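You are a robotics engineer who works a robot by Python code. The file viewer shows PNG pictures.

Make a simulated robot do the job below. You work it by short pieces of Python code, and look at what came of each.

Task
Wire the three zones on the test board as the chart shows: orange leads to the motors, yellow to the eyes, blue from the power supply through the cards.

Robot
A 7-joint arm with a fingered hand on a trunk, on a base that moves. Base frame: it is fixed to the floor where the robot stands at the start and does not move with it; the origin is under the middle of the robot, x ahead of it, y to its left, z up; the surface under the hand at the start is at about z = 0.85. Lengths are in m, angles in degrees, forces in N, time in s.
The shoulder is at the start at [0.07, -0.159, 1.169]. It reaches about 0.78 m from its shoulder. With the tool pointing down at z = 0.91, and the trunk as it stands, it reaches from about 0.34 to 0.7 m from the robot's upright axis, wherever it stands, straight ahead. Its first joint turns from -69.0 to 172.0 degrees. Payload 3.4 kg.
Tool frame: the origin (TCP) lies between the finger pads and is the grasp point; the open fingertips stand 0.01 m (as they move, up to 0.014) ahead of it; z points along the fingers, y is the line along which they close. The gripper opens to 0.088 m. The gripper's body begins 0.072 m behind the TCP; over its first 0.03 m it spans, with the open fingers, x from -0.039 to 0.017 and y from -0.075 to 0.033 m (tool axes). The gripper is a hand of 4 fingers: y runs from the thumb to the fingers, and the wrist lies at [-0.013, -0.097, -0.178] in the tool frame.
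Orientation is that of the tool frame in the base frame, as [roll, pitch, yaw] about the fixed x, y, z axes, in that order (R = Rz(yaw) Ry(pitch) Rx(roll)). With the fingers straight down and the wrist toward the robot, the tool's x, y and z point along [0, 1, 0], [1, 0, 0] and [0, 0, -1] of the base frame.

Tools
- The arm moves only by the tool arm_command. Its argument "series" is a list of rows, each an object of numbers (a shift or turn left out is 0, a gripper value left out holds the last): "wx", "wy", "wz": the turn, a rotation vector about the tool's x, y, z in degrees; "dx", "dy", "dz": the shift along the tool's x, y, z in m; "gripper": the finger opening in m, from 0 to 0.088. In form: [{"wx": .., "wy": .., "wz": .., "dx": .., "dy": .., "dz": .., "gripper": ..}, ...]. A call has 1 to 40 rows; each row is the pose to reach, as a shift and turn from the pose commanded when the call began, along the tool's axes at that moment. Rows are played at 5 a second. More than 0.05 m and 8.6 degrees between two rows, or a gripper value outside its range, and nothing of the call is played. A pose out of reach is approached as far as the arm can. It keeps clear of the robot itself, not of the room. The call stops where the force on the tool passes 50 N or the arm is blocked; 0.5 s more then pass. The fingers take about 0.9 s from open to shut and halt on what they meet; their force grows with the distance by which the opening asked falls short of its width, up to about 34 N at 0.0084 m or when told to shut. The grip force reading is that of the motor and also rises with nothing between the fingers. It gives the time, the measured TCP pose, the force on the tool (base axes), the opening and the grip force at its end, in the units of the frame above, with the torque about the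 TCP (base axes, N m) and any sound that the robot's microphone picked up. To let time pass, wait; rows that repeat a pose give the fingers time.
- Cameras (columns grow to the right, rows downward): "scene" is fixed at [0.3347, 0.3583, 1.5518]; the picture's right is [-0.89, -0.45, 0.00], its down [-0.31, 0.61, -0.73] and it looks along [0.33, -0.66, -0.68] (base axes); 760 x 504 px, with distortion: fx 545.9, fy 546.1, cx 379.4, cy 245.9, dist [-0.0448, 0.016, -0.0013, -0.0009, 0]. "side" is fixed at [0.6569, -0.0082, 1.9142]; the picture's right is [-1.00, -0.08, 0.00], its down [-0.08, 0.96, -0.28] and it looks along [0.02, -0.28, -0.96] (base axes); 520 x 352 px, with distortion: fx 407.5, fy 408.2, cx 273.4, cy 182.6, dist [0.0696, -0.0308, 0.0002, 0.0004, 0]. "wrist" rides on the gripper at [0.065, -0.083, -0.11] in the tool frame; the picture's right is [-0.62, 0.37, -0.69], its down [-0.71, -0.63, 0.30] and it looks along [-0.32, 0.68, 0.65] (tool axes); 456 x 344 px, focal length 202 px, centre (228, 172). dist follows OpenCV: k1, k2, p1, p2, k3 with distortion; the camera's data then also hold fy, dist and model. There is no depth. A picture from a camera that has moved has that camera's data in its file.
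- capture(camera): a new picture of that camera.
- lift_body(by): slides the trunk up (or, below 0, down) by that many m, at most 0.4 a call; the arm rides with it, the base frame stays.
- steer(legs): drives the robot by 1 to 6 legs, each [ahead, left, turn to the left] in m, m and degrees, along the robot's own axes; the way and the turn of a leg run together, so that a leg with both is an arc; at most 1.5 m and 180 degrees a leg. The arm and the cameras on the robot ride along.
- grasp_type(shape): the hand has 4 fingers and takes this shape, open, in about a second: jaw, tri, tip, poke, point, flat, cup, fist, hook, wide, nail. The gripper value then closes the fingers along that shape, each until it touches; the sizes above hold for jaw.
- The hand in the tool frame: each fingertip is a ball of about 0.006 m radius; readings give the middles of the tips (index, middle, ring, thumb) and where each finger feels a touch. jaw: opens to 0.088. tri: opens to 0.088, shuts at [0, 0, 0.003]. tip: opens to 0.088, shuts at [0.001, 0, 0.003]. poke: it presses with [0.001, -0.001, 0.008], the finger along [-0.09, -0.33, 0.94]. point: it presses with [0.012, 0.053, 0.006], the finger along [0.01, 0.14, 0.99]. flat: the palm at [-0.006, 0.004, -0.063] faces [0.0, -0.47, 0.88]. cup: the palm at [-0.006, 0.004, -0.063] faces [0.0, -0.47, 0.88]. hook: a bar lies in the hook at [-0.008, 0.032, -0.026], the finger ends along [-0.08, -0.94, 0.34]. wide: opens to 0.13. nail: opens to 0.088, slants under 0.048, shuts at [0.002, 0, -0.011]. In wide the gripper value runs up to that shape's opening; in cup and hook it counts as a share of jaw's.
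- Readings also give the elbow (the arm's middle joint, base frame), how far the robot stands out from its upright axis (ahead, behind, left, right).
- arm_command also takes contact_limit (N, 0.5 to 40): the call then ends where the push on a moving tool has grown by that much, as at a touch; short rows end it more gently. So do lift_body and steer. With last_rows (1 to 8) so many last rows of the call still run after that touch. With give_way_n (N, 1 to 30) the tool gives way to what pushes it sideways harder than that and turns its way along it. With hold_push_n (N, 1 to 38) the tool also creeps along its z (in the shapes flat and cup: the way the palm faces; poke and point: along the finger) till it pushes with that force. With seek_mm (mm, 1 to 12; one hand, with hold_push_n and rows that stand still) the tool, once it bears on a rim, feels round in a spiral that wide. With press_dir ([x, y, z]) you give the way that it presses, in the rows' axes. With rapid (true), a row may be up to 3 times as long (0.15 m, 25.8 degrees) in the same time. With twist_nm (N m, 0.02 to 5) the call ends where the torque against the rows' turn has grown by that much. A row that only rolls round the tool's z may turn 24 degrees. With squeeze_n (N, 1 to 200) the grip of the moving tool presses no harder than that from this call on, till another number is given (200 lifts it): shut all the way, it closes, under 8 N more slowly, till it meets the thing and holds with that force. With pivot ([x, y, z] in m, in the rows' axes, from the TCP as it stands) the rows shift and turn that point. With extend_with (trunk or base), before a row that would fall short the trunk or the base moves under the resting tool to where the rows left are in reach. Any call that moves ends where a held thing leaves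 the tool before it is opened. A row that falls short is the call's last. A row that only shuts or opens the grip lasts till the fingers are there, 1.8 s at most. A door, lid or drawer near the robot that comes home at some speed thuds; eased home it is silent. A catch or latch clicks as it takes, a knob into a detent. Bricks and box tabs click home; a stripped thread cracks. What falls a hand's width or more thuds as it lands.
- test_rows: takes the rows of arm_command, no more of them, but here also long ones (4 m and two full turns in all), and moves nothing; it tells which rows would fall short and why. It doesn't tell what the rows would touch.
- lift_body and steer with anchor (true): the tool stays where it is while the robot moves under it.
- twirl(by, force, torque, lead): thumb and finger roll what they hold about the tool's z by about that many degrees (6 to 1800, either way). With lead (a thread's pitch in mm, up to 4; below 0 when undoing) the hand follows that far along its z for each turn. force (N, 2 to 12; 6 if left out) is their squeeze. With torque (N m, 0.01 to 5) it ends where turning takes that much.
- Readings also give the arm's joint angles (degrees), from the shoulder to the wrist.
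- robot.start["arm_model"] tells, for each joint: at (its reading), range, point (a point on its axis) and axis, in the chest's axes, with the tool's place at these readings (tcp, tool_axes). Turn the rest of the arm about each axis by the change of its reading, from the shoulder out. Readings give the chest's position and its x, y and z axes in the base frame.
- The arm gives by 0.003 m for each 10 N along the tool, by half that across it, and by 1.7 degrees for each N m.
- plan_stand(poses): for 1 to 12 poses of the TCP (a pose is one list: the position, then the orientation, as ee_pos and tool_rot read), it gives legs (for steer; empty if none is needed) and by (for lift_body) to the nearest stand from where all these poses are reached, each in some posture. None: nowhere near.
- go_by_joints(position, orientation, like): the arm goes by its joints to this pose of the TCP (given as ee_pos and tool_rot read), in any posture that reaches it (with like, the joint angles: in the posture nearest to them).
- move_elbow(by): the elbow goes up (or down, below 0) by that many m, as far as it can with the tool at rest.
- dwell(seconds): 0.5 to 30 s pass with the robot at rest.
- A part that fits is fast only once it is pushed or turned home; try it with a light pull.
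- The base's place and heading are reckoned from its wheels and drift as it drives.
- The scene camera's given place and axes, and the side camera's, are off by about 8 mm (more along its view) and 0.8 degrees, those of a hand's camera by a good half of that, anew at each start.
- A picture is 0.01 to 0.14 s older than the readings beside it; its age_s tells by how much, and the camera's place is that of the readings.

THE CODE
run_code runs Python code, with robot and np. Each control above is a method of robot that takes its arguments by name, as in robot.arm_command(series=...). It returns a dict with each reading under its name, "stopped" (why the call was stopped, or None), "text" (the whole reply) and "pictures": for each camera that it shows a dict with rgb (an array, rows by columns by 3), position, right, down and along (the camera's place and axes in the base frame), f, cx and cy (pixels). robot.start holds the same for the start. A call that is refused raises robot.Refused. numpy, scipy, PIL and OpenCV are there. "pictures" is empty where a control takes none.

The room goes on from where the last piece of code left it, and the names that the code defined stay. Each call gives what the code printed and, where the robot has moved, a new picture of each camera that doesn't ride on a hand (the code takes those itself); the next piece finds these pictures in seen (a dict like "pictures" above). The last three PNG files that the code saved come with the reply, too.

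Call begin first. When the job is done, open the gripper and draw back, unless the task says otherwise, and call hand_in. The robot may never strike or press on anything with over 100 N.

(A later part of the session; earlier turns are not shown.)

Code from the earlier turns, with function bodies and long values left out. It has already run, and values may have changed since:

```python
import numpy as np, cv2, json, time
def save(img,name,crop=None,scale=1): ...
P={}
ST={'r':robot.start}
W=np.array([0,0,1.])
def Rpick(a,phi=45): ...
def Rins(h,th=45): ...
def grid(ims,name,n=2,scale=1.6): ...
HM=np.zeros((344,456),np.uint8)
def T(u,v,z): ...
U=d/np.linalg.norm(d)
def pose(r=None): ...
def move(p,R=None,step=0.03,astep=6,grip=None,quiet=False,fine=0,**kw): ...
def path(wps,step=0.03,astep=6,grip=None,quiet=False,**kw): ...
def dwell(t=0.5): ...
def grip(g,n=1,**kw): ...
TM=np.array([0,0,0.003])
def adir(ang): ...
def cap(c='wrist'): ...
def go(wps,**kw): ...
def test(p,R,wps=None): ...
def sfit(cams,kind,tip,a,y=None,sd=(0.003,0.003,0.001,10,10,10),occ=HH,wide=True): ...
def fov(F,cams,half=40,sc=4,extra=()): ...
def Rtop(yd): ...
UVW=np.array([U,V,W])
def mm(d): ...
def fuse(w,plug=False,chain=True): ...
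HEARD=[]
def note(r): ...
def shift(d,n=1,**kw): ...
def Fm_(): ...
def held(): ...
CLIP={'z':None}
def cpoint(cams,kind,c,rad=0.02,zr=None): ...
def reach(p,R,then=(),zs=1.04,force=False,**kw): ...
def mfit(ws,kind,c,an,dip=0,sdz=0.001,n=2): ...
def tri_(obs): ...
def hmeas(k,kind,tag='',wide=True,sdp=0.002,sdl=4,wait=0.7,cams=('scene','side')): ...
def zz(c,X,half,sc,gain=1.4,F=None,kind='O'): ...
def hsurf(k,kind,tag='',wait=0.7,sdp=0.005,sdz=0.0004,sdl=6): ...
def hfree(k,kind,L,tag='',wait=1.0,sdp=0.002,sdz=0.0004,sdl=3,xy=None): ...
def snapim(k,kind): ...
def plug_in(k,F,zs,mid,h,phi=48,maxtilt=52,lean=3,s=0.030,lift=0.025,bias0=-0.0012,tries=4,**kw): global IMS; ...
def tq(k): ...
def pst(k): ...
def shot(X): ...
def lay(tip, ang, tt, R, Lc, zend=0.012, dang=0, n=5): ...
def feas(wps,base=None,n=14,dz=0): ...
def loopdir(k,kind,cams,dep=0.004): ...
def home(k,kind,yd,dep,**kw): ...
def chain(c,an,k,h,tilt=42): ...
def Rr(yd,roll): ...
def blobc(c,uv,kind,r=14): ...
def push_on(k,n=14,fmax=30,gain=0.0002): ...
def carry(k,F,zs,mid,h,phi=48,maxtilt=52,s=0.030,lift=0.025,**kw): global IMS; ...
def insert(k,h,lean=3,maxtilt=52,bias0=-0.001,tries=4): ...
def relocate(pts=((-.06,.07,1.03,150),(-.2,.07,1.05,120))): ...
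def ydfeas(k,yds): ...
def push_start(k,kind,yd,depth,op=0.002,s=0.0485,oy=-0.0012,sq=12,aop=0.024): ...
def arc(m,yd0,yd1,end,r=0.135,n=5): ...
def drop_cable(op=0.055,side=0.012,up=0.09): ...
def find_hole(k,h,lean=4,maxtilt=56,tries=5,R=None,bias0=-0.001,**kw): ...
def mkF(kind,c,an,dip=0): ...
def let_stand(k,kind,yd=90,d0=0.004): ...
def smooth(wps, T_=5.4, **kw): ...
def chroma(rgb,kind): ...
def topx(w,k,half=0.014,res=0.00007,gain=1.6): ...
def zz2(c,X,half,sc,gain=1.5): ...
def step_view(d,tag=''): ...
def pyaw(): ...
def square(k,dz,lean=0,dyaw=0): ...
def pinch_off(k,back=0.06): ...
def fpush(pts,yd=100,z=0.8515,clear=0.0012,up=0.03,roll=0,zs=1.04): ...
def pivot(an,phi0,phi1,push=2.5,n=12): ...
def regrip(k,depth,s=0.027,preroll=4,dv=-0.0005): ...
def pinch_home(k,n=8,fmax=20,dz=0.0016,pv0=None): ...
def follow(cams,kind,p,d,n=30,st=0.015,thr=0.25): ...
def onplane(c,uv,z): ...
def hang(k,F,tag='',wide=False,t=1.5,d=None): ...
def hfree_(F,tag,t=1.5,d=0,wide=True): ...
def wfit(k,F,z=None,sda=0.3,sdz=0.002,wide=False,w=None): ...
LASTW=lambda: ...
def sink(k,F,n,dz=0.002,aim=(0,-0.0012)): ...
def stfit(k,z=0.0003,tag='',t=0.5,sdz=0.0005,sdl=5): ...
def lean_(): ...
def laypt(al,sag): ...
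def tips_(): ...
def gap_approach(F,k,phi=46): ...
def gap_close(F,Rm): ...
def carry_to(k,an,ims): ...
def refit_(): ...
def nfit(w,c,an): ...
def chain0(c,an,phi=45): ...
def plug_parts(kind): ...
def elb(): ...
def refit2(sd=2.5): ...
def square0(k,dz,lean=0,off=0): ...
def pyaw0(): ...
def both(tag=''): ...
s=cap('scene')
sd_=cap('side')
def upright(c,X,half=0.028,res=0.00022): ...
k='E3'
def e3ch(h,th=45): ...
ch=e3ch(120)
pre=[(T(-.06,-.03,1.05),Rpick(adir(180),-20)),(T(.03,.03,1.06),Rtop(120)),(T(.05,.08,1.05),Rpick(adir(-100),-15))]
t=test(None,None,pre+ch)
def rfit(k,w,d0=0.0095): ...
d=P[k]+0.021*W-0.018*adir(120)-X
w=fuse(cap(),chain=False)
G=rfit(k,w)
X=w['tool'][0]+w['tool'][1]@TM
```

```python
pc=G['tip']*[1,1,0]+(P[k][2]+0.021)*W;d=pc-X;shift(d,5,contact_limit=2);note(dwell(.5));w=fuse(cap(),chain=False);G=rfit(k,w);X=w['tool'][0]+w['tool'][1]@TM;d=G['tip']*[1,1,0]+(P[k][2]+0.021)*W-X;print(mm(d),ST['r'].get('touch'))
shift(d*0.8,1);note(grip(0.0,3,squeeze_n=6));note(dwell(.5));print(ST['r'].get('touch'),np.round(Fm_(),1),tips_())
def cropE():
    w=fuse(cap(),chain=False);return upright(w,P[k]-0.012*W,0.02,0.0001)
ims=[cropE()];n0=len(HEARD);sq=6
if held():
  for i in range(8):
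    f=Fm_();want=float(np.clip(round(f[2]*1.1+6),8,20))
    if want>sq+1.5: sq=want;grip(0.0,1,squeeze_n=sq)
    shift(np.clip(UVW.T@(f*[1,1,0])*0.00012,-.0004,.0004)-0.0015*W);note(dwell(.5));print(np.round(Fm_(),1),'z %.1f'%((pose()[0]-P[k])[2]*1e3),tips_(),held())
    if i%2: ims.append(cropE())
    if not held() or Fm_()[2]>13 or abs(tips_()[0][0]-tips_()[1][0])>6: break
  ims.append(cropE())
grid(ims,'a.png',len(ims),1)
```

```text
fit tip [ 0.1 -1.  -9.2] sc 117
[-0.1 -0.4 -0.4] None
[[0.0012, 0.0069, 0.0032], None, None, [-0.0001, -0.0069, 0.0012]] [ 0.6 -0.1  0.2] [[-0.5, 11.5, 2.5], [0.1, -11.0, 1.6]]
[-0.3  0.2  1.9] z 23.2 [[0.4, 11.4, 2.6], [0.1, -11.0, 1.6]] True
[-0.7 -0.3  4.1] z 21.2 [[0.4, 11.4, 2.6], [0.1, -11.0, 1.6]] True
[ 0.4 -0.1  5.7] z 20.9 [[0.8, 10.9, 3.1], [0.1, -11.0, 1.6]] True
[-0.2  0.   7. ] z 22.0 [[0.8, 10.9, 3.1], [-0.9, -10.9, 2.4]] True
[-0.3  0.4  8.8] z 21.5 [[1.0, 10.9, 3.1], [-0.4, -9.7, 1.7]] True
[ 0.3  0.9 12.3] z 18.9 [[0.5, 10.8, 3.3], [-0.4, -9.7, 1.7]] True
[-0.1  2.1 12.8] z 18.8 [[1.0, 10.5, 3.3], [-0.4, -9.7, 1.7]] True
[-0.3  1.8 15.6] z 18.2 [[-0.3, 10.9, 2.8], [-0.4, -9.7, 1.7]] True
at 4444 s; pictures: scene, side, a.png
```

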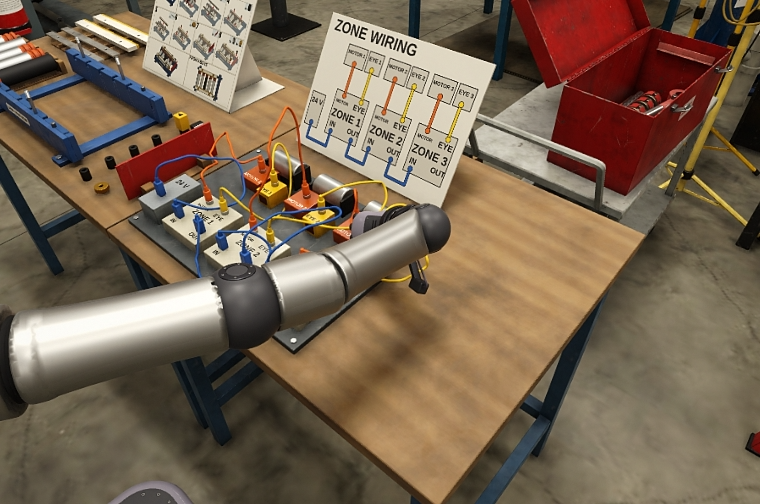

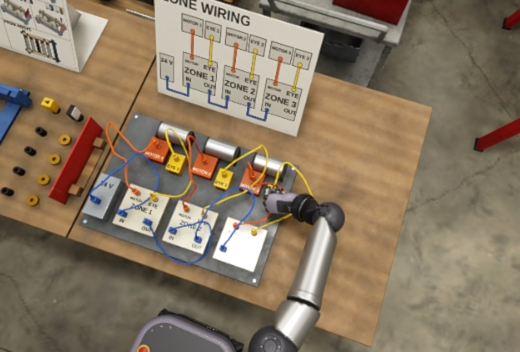

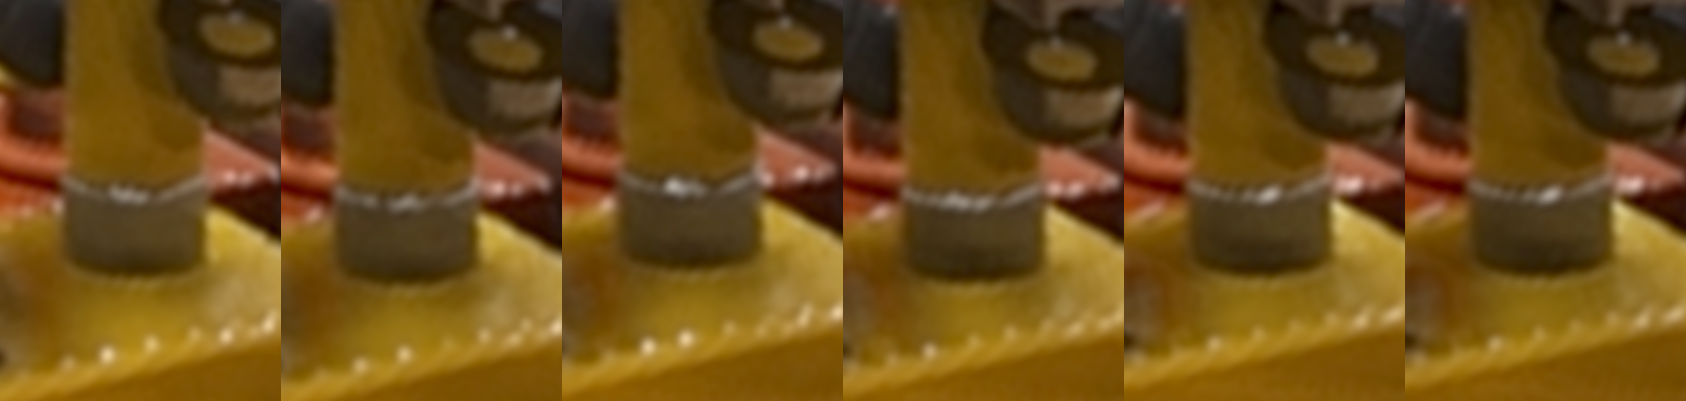

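```python
import inspect
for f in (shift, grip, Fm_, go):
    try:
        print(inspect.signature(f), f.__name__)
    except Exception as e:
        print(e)
r=robot.dwell(seconds=0.6)
print(r['text'])
print(P['E3'], ch)
```

```text
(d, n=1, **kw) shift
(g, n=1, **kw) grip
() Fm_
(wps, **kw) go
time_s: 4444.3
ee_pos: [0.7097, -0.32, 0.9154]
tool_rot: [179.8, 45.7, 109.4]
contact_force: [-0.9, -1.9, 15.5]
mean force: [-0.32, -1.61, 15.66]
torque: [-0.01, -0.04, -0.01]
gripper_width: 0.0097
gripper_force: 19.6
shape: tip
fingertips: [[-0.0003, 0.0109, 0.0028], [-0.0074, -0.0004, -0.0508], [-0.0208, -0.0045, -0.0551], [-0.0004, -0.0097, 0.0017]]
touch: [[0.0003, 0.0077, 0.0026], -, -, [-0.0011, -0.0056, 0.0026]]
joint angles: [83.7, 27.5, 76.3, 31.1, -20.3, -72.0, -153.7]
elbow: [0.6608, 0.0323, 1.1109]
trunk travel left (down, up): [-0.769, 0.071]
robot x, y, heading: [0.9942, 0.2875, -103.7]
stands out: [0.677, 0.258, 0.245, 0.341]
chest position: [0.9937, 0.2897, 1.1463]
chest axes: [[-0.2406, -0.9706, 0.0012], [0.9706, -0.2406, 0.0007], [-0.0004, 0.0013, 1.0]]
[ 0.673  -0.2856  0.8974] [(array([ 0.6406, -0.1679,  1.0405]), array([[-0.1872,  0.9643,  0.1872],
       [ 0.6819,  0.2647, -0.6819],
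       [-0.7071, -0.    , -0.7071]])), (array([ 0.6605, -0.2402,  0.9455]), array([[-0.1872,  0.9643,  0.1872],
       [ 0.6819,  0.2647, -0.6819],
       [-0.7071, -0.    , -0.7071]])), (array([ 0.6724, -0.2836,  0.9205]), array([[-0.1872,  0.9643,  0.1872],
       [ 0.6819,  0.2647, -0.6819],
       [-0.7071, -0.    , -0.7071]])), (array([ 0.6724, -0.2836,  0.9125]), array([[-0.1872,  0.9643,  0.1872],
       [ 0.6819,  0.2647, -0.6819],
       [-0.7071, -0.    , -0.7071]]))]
at 4444 s; pictures: scene, side
```

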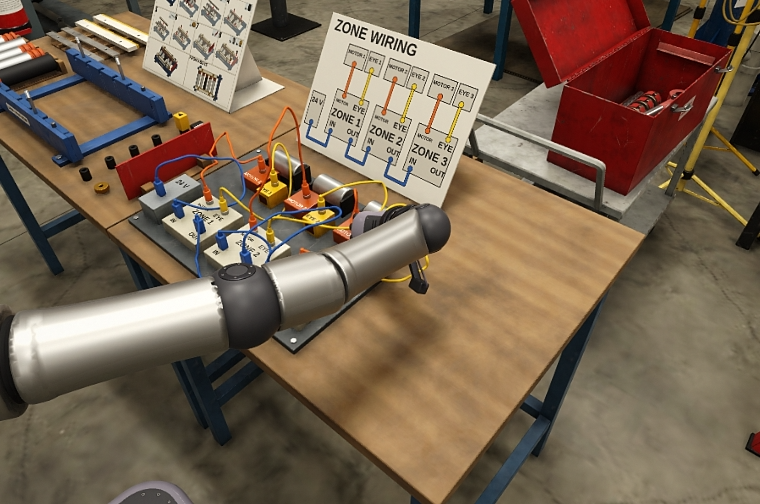

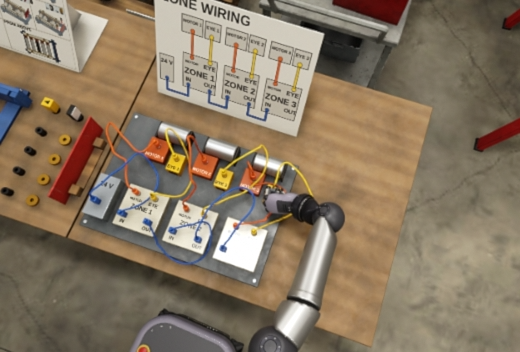

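```python
for i in range(14):
    F=Fm_()
    print(i,np.round(F,2))
    if F[2]<1.5: break
    dz=0.002 if F[2]>6 else 0.001
    shift(np.array([0,0,dz]),1)
print(np.round(Fm_(),2))
```

```text
0 [-0.27  1.76 15.6 ]
Traceback (most recent call last):
  File "code527", line 2, in <module>
    F=Fm_()
  File "code135", line 60, in Fm_
    def Fm_(): return UVW@Rz(np.degrees(OFF[3]))@np.array(ST['r']['mean force'])
                                                          ~~~~~~~^^^^^^^^^^^^^^
KeyError: 'mean force'
at 4445 s; pictures: scene, side
```

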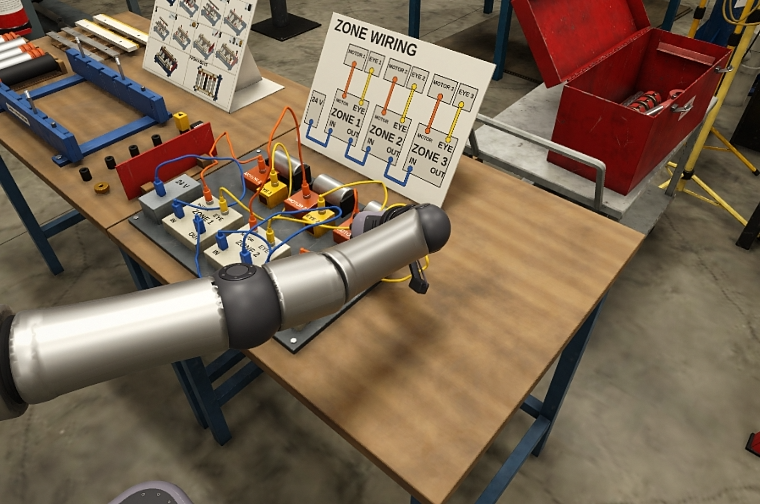

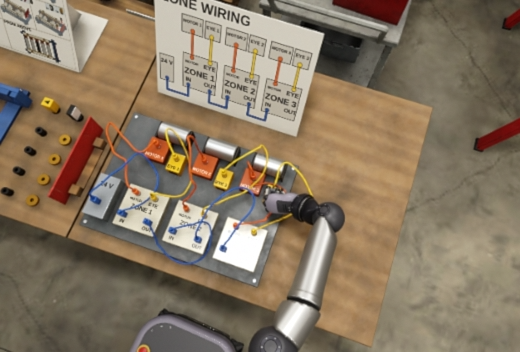

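```python
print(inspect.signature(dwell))
for i in range(14):
    dwell(0.6)
    F=Fm_()
    print(i,np.round(F,2),ST['r']['ee_pos'])
    if F[2]<1.5: break
    dz=0.002 if F[2]>6 else 0.001
    shift(np.array([0,0,dz]),1)
```

```text
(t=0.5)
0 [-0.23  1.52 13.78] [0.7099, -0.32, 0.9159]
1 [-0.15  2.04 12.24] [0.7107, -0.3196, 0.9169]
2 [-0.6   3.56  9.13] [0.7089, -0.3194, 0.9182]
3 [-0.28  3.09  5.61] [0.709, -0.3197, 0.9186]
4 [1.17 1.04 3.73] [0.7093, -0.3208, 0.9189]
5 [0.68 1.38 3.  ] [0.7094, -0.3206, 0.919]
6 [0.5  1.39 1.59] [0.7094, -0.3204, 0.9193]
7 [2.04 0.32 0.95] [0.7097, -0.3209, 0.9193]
at 4453 s; pictures: scene, side
```

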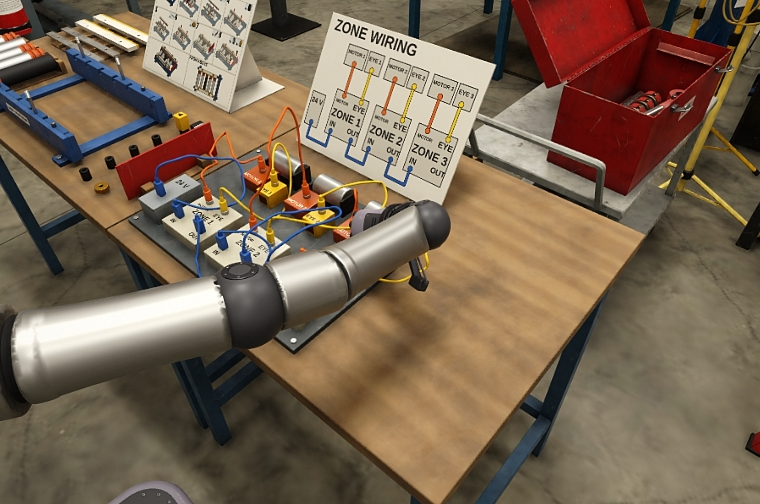

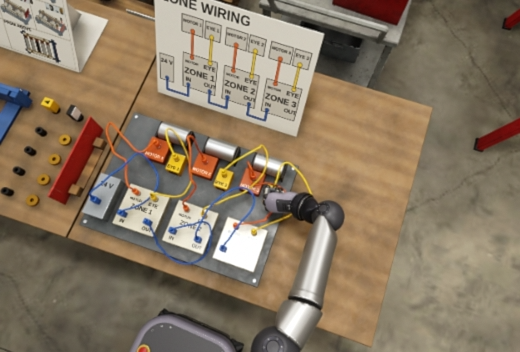

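```python
grip(0.025,2)
dwell(0.6)
print(np.round(Fm_(),2),ST['r']['ee_pos'],ST['r']['gripper_width'],ST['r'].get('touch'))
from PIL import Image
w=robot.capture(camera='wrist')['pictures']['wrist']
Image.fromarray(w['rgb']).resize((1140,860),Image.LANCZOS).save('w.png')
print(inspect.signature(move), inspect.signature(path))
```

```text
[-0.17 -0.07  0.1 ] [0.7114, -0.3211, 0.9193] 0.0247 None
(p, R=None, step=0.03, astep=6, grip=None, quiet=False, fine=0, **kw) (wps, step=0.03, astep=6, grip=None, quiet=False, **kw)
at 4455 s; pictures: scene, side, w.png
```

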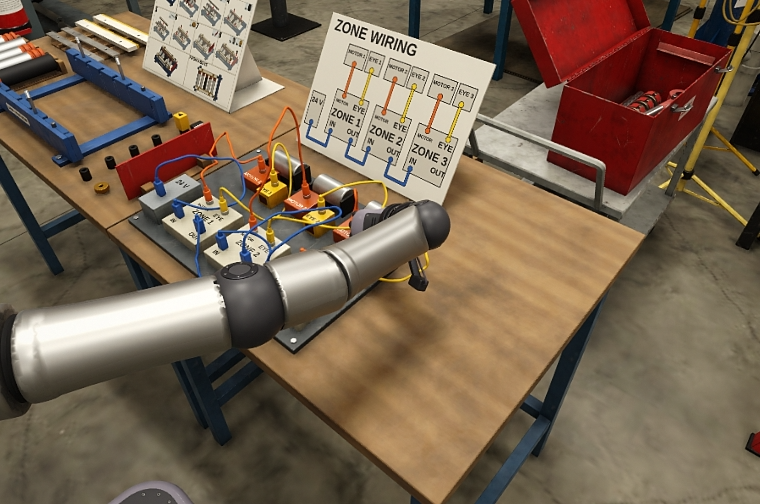

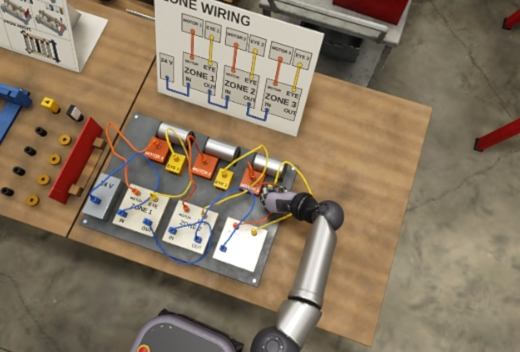

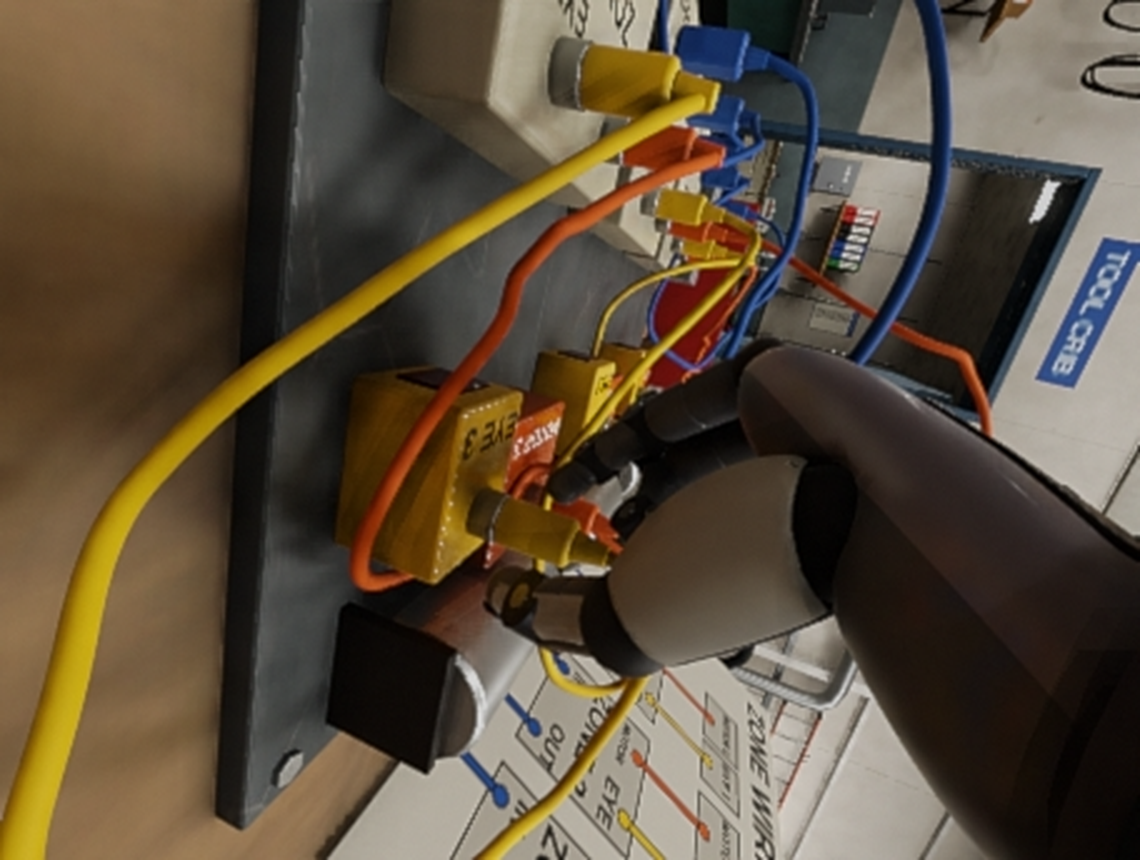

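```python
r=move(ch[1][0],ch[1][1],step=0.01,contact_limit=2.5)
dwell(0.6)
print(np.round(Fm_(),2),ST['r']['ee_pos'])
w=robot.capture(camera='wrist')['pictures']['wrist']
Image.fromarray(w['rgb']).resize((1140,860),Image.LANCZOS).save('w.png')
```

```text
e 2.3mm 0.2deg t 4457.4 uvz [-0.0056  0.1842  0.944 ] Fuvw [ 0.2  0.5 -1. ] w 0.0247 gf 0.1 q [  91   44   73   58  -23  -64 -147]   {}
[-0.17  0.31 -0.08] [0.6969, -0.2772, 0.9439]
at 4458 s; pictures: scene, side, w.png
```

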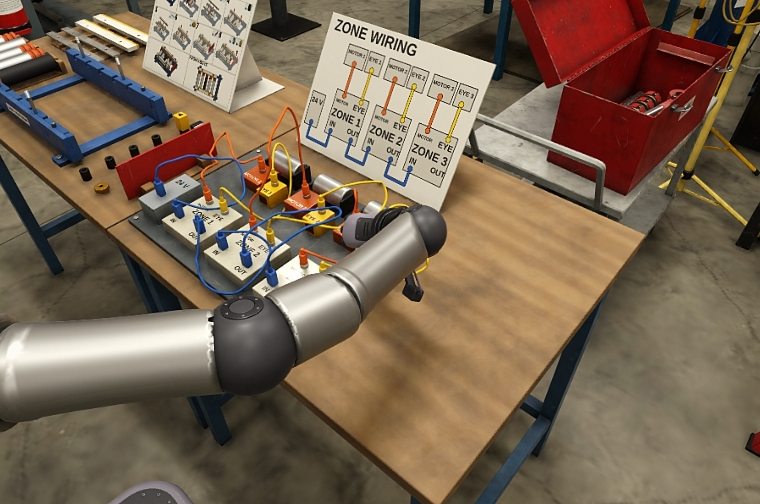

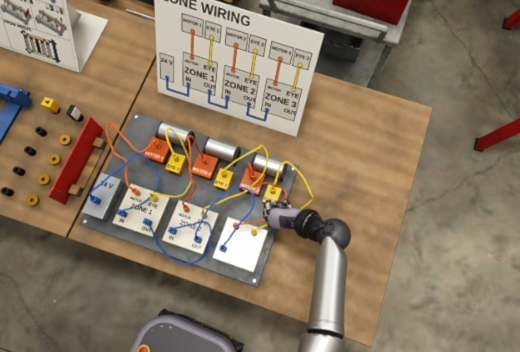

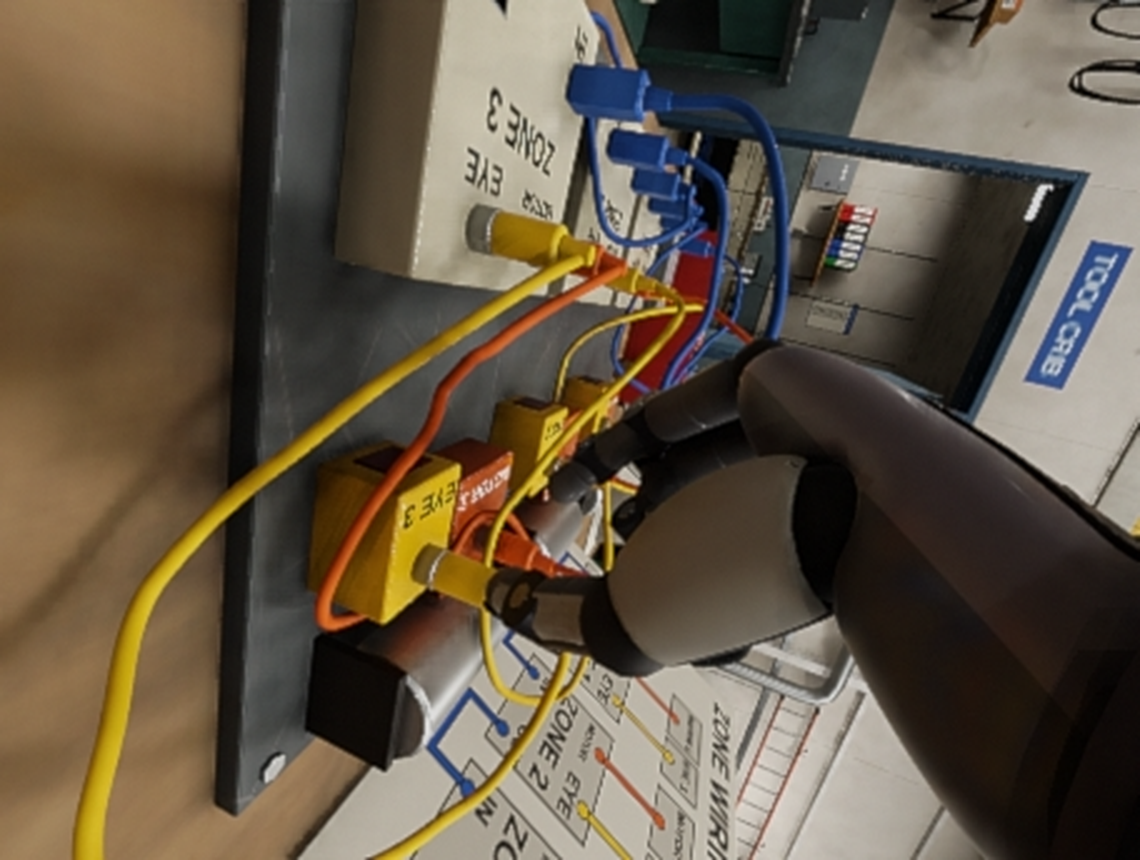

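```python
r=move(ch[0][0],ch[0][1],step=0.015,contact_limit=2.5)
dwell(0.6)
print(np.round(Fm_(),2),ST['r']['ee_pos'])
w=robot.capture(camera='wrist')['pictures']['wrist']
Image.fromarray(w['rgb']).resize((1140,860),Image.LANCZOS).save('w.png')
print(test(None,None,[(T(.05,.08,1.05),Rpick(adir(-100),-15)),(T(.12,.02,1.08),Rtop(120))]))
print(test(None,None,[(T(.10,.08,1.10),ch[0][1]),(T(.16,.06,1.12),ch[0][1])]))
```

```text
e 2.1mm 0.3deg t 4463.3 uvz [0.0315 0.1192 1.0405] Fuvw [-0.3  0.3 -0.3] w 0.0247 gf 0.0 q [ 107   61   71   79  -28  -68 -135]   {}
[-0.06  0.18 -0.14] [0.6724, -0.2065, 1.0405]
every row is in reach
every row is in reach
at 4464 s; pictures: scene, side, w.png
```

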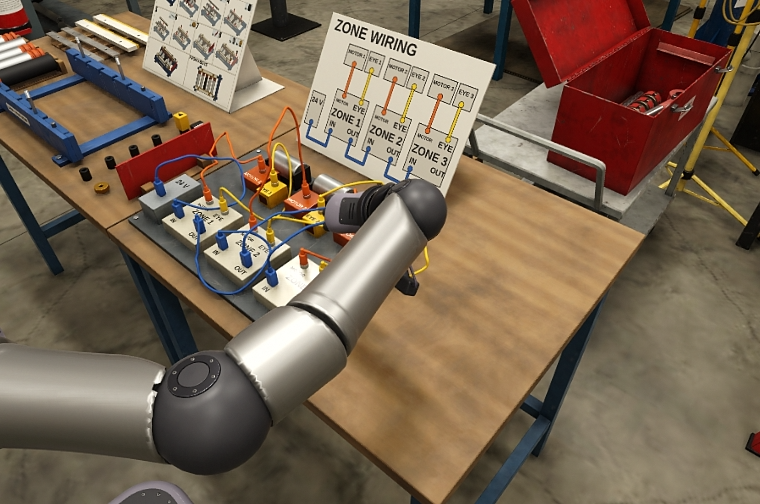

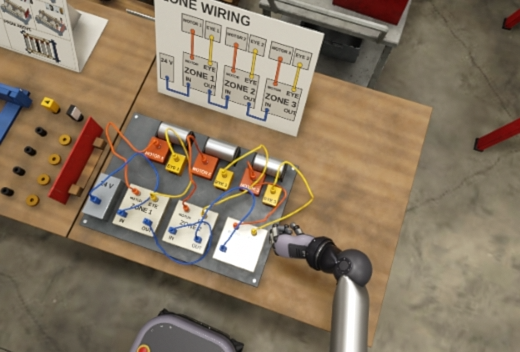

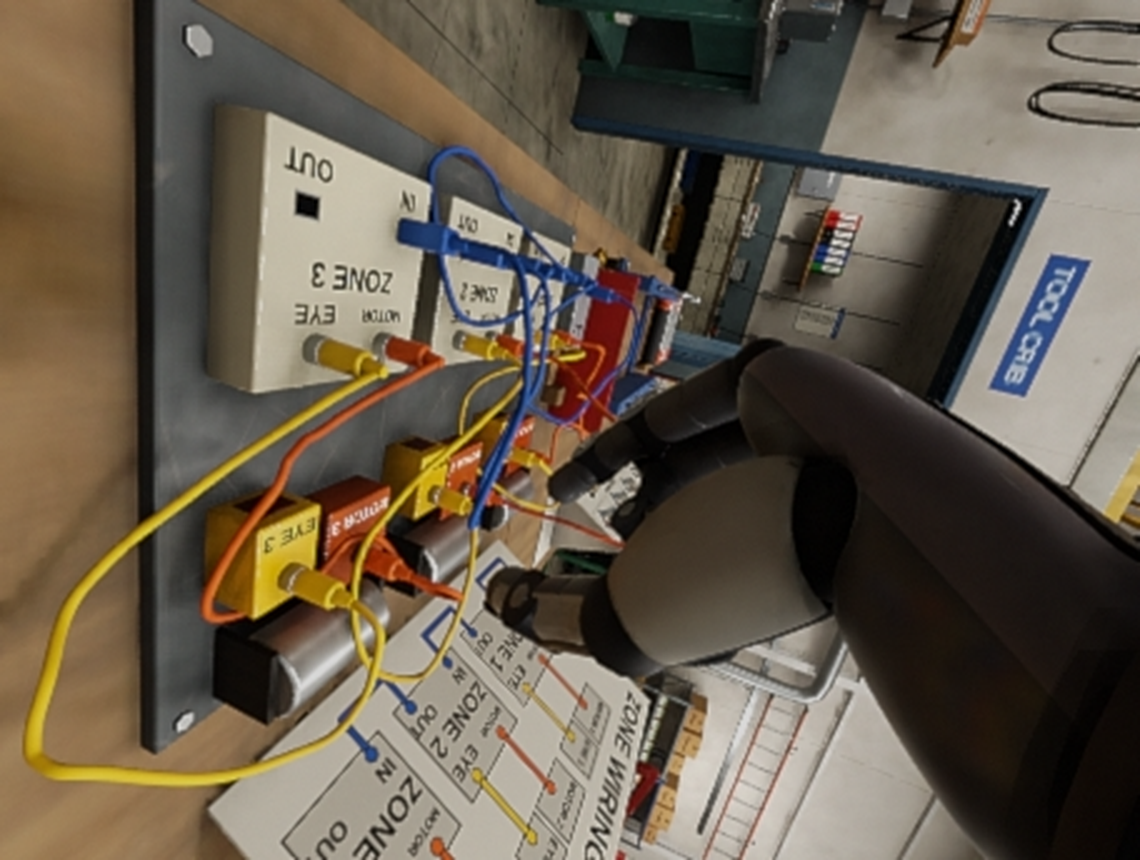

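```python
r=path([(T(.10,.08,1.10),ch[0][1]),(T(.16,.06,1.12),ch[0][1])],contact_limit=4)
grip(0.088,3)
dwell(3)
print(ST['r']['text'])
for c,box,s in (('scene',(110,90,450,360),4),('side',(60,90,340,300),5)):
    ims=[robot.capture(camera=c)['pictures'][c]['rgb'].astype(float) for _ in range(6)]
    im=Image.fromarray(np.mean(ims,0).astype(np.uint8)).crop(box)
    im.resize((im.width*s,im.height*s),Image.LANCZOS).save(c+'_f.png')
```

```text
t 4471.0 uvz [0.161  0.0596 1.1222] Fuvw [ 0.2 -0.2  0.4] w 0.0247 gf 0.0 q [ 119   70   72   65  -30  -94 -136]   {}
time_s: 4475.4
ee_pos: [0.556, -0.1237, 1.1221]
tool_rot: [179.9, 45.0, 109.0]
contact_force: [-0.2, -0.1, -0.2]
mean force: [0.03, 0.12, 0.0]
torque: [0.0, 0.03, 0.03]
gripper_width: 0.0881
gripper_force: 0.0
shape: tip
fingertips: [[-0.0001, 0.0485, 0.0022], [-0.0072, -0.0031, -0.0405], [-0.0209, -0.0055, -0.0471], [0.0, -0.05, 0.0005]]
joint angles: [119.0, 69.9, 72.1, 65.3, -29.8, -93.5, -136.1]
elbow: [0.5535, 0.2138, 1.1925]
trunk travel left (down, up): [-0.764, 0.076]
robot x, y, heading: [0.9942, 0.2875, -103.7]
stands out: [0.546, 0.258, 0.244, 0.522]
chest position: [0.9922, 0.2883, 1.1412]
chest axes: [[-0.2406, -0.9706, -0.0005], [0.9706, -0.2406, 0.0019], [-0.0019, 0.0, 1.0]]
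at 4475 s; pictures: scene, side, scene_f.png, side_f.png
```

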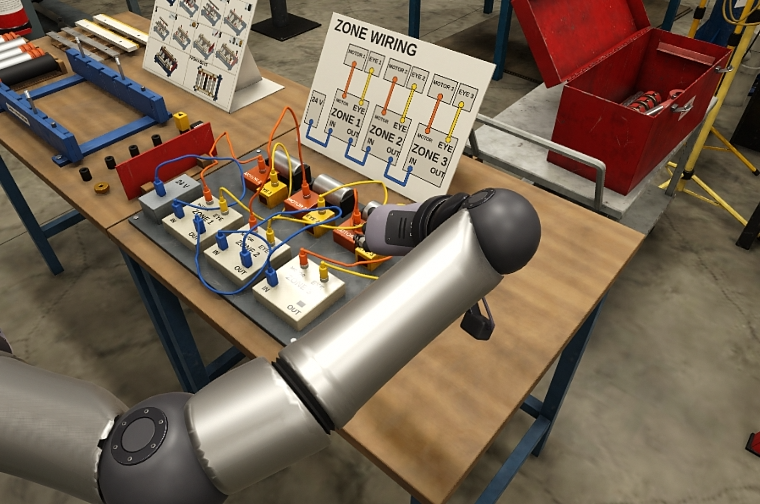

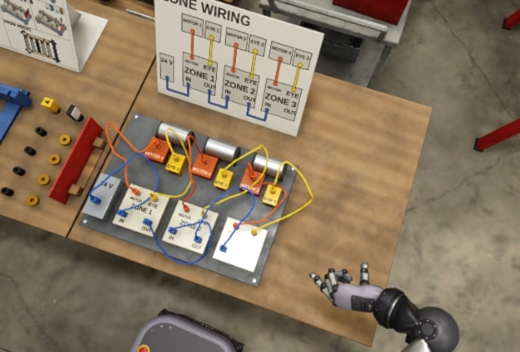

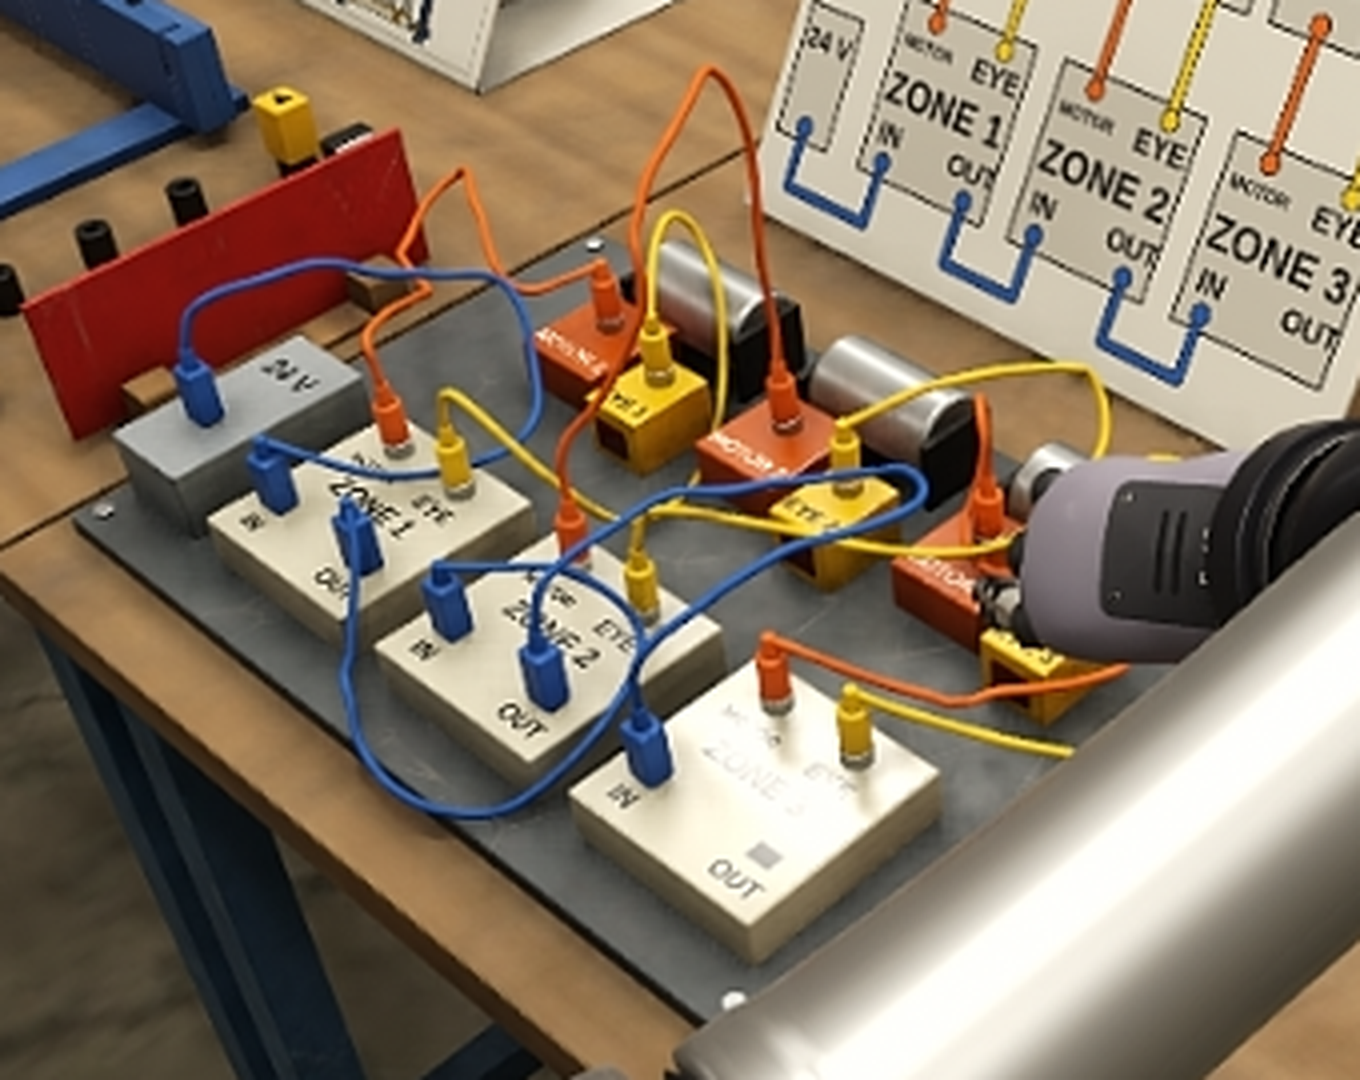

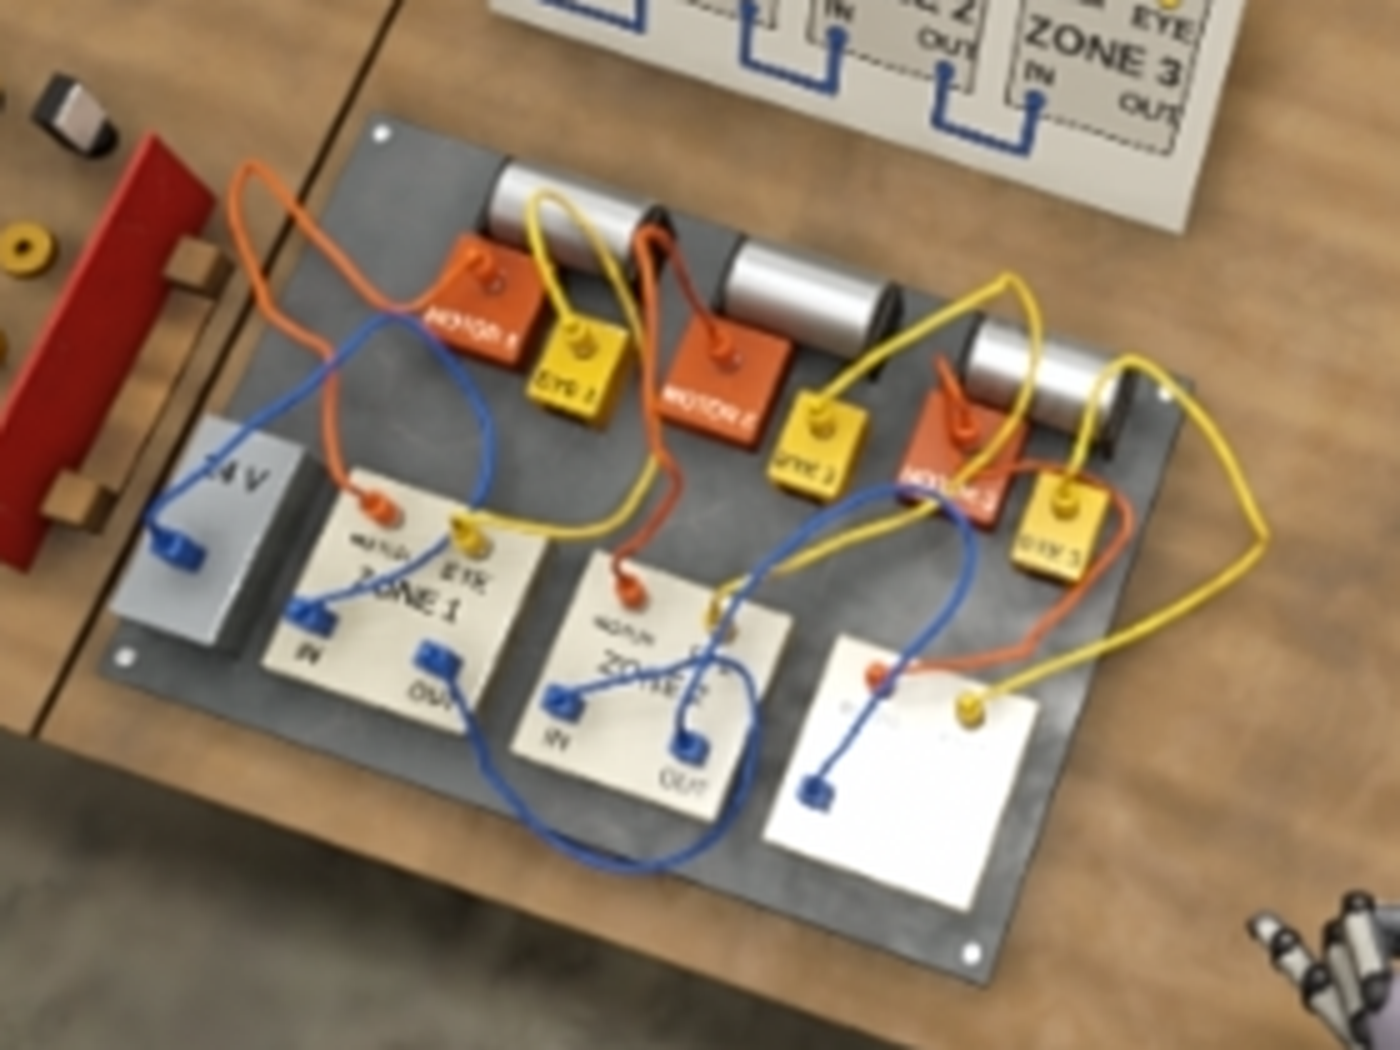

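```python
for c,s in (('scene',1),('side',1.5)):
    a=robot.start['pictures'][c]['rgb']; b=robot.capture(camera=c)['pictures'][c]['rgb']
    im=Image.fromarray(np.hstack([a,b]))
    im.resize((int(im.width*s),int(im.height*s)),Image.LANCZOS).save(c+'_cmp.png')
```

```text
at 4475 s; pictures: scene_cmp.png, side_cmp.png
```

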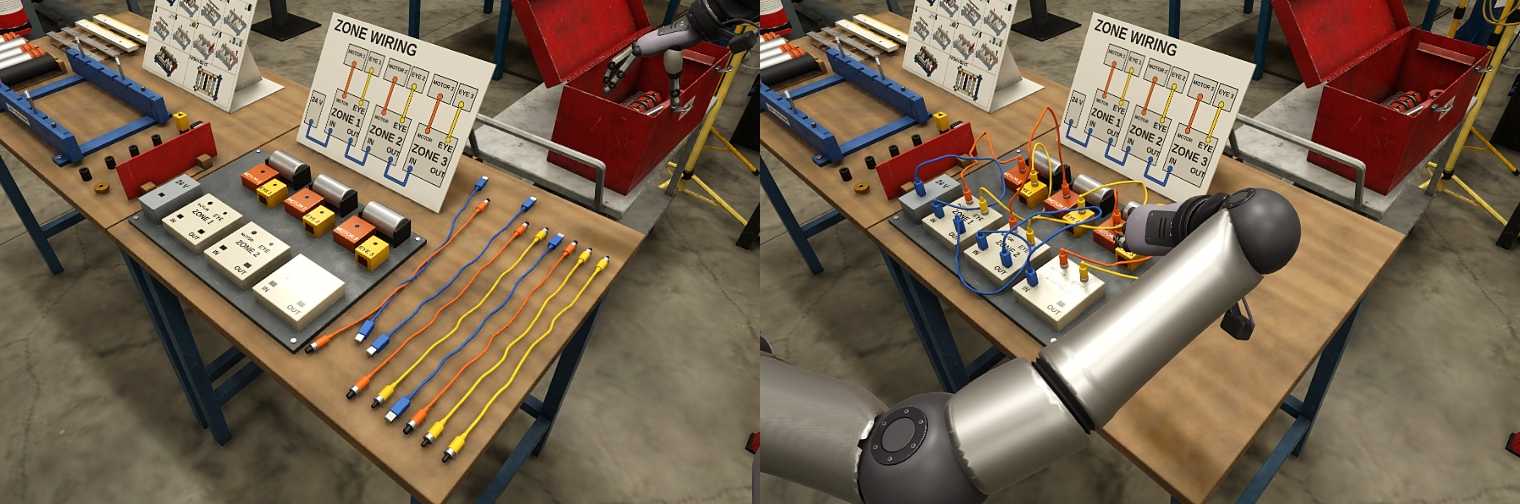

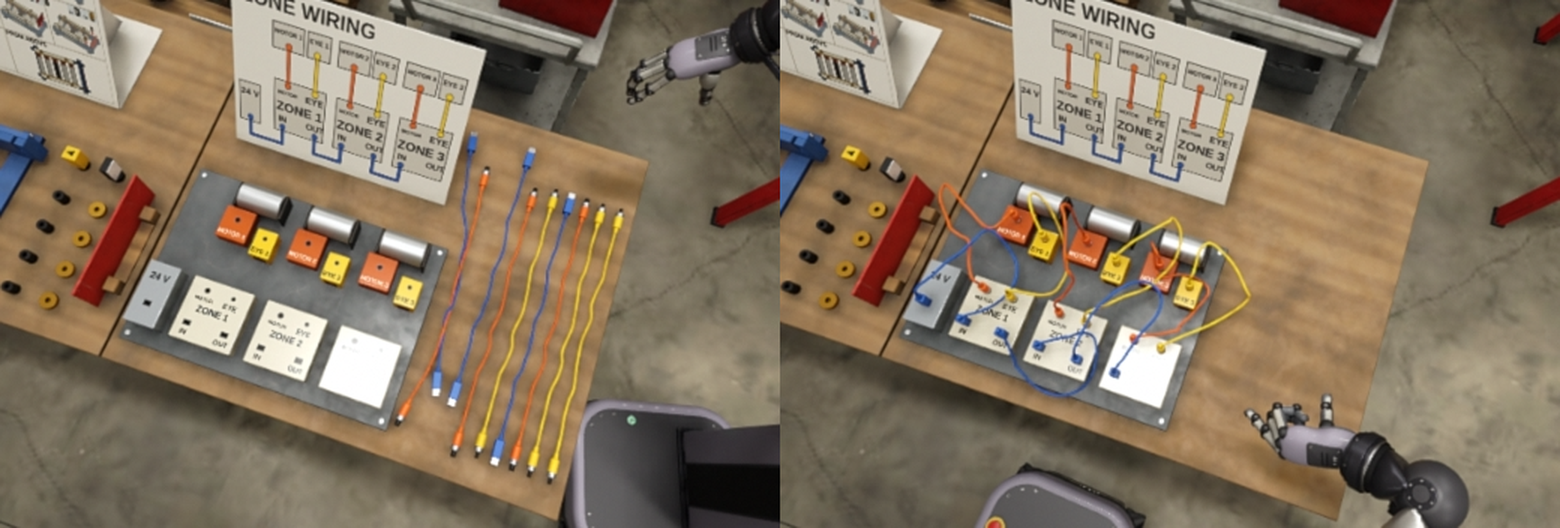

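Request:
hand_in()

```text
Handed in.
```

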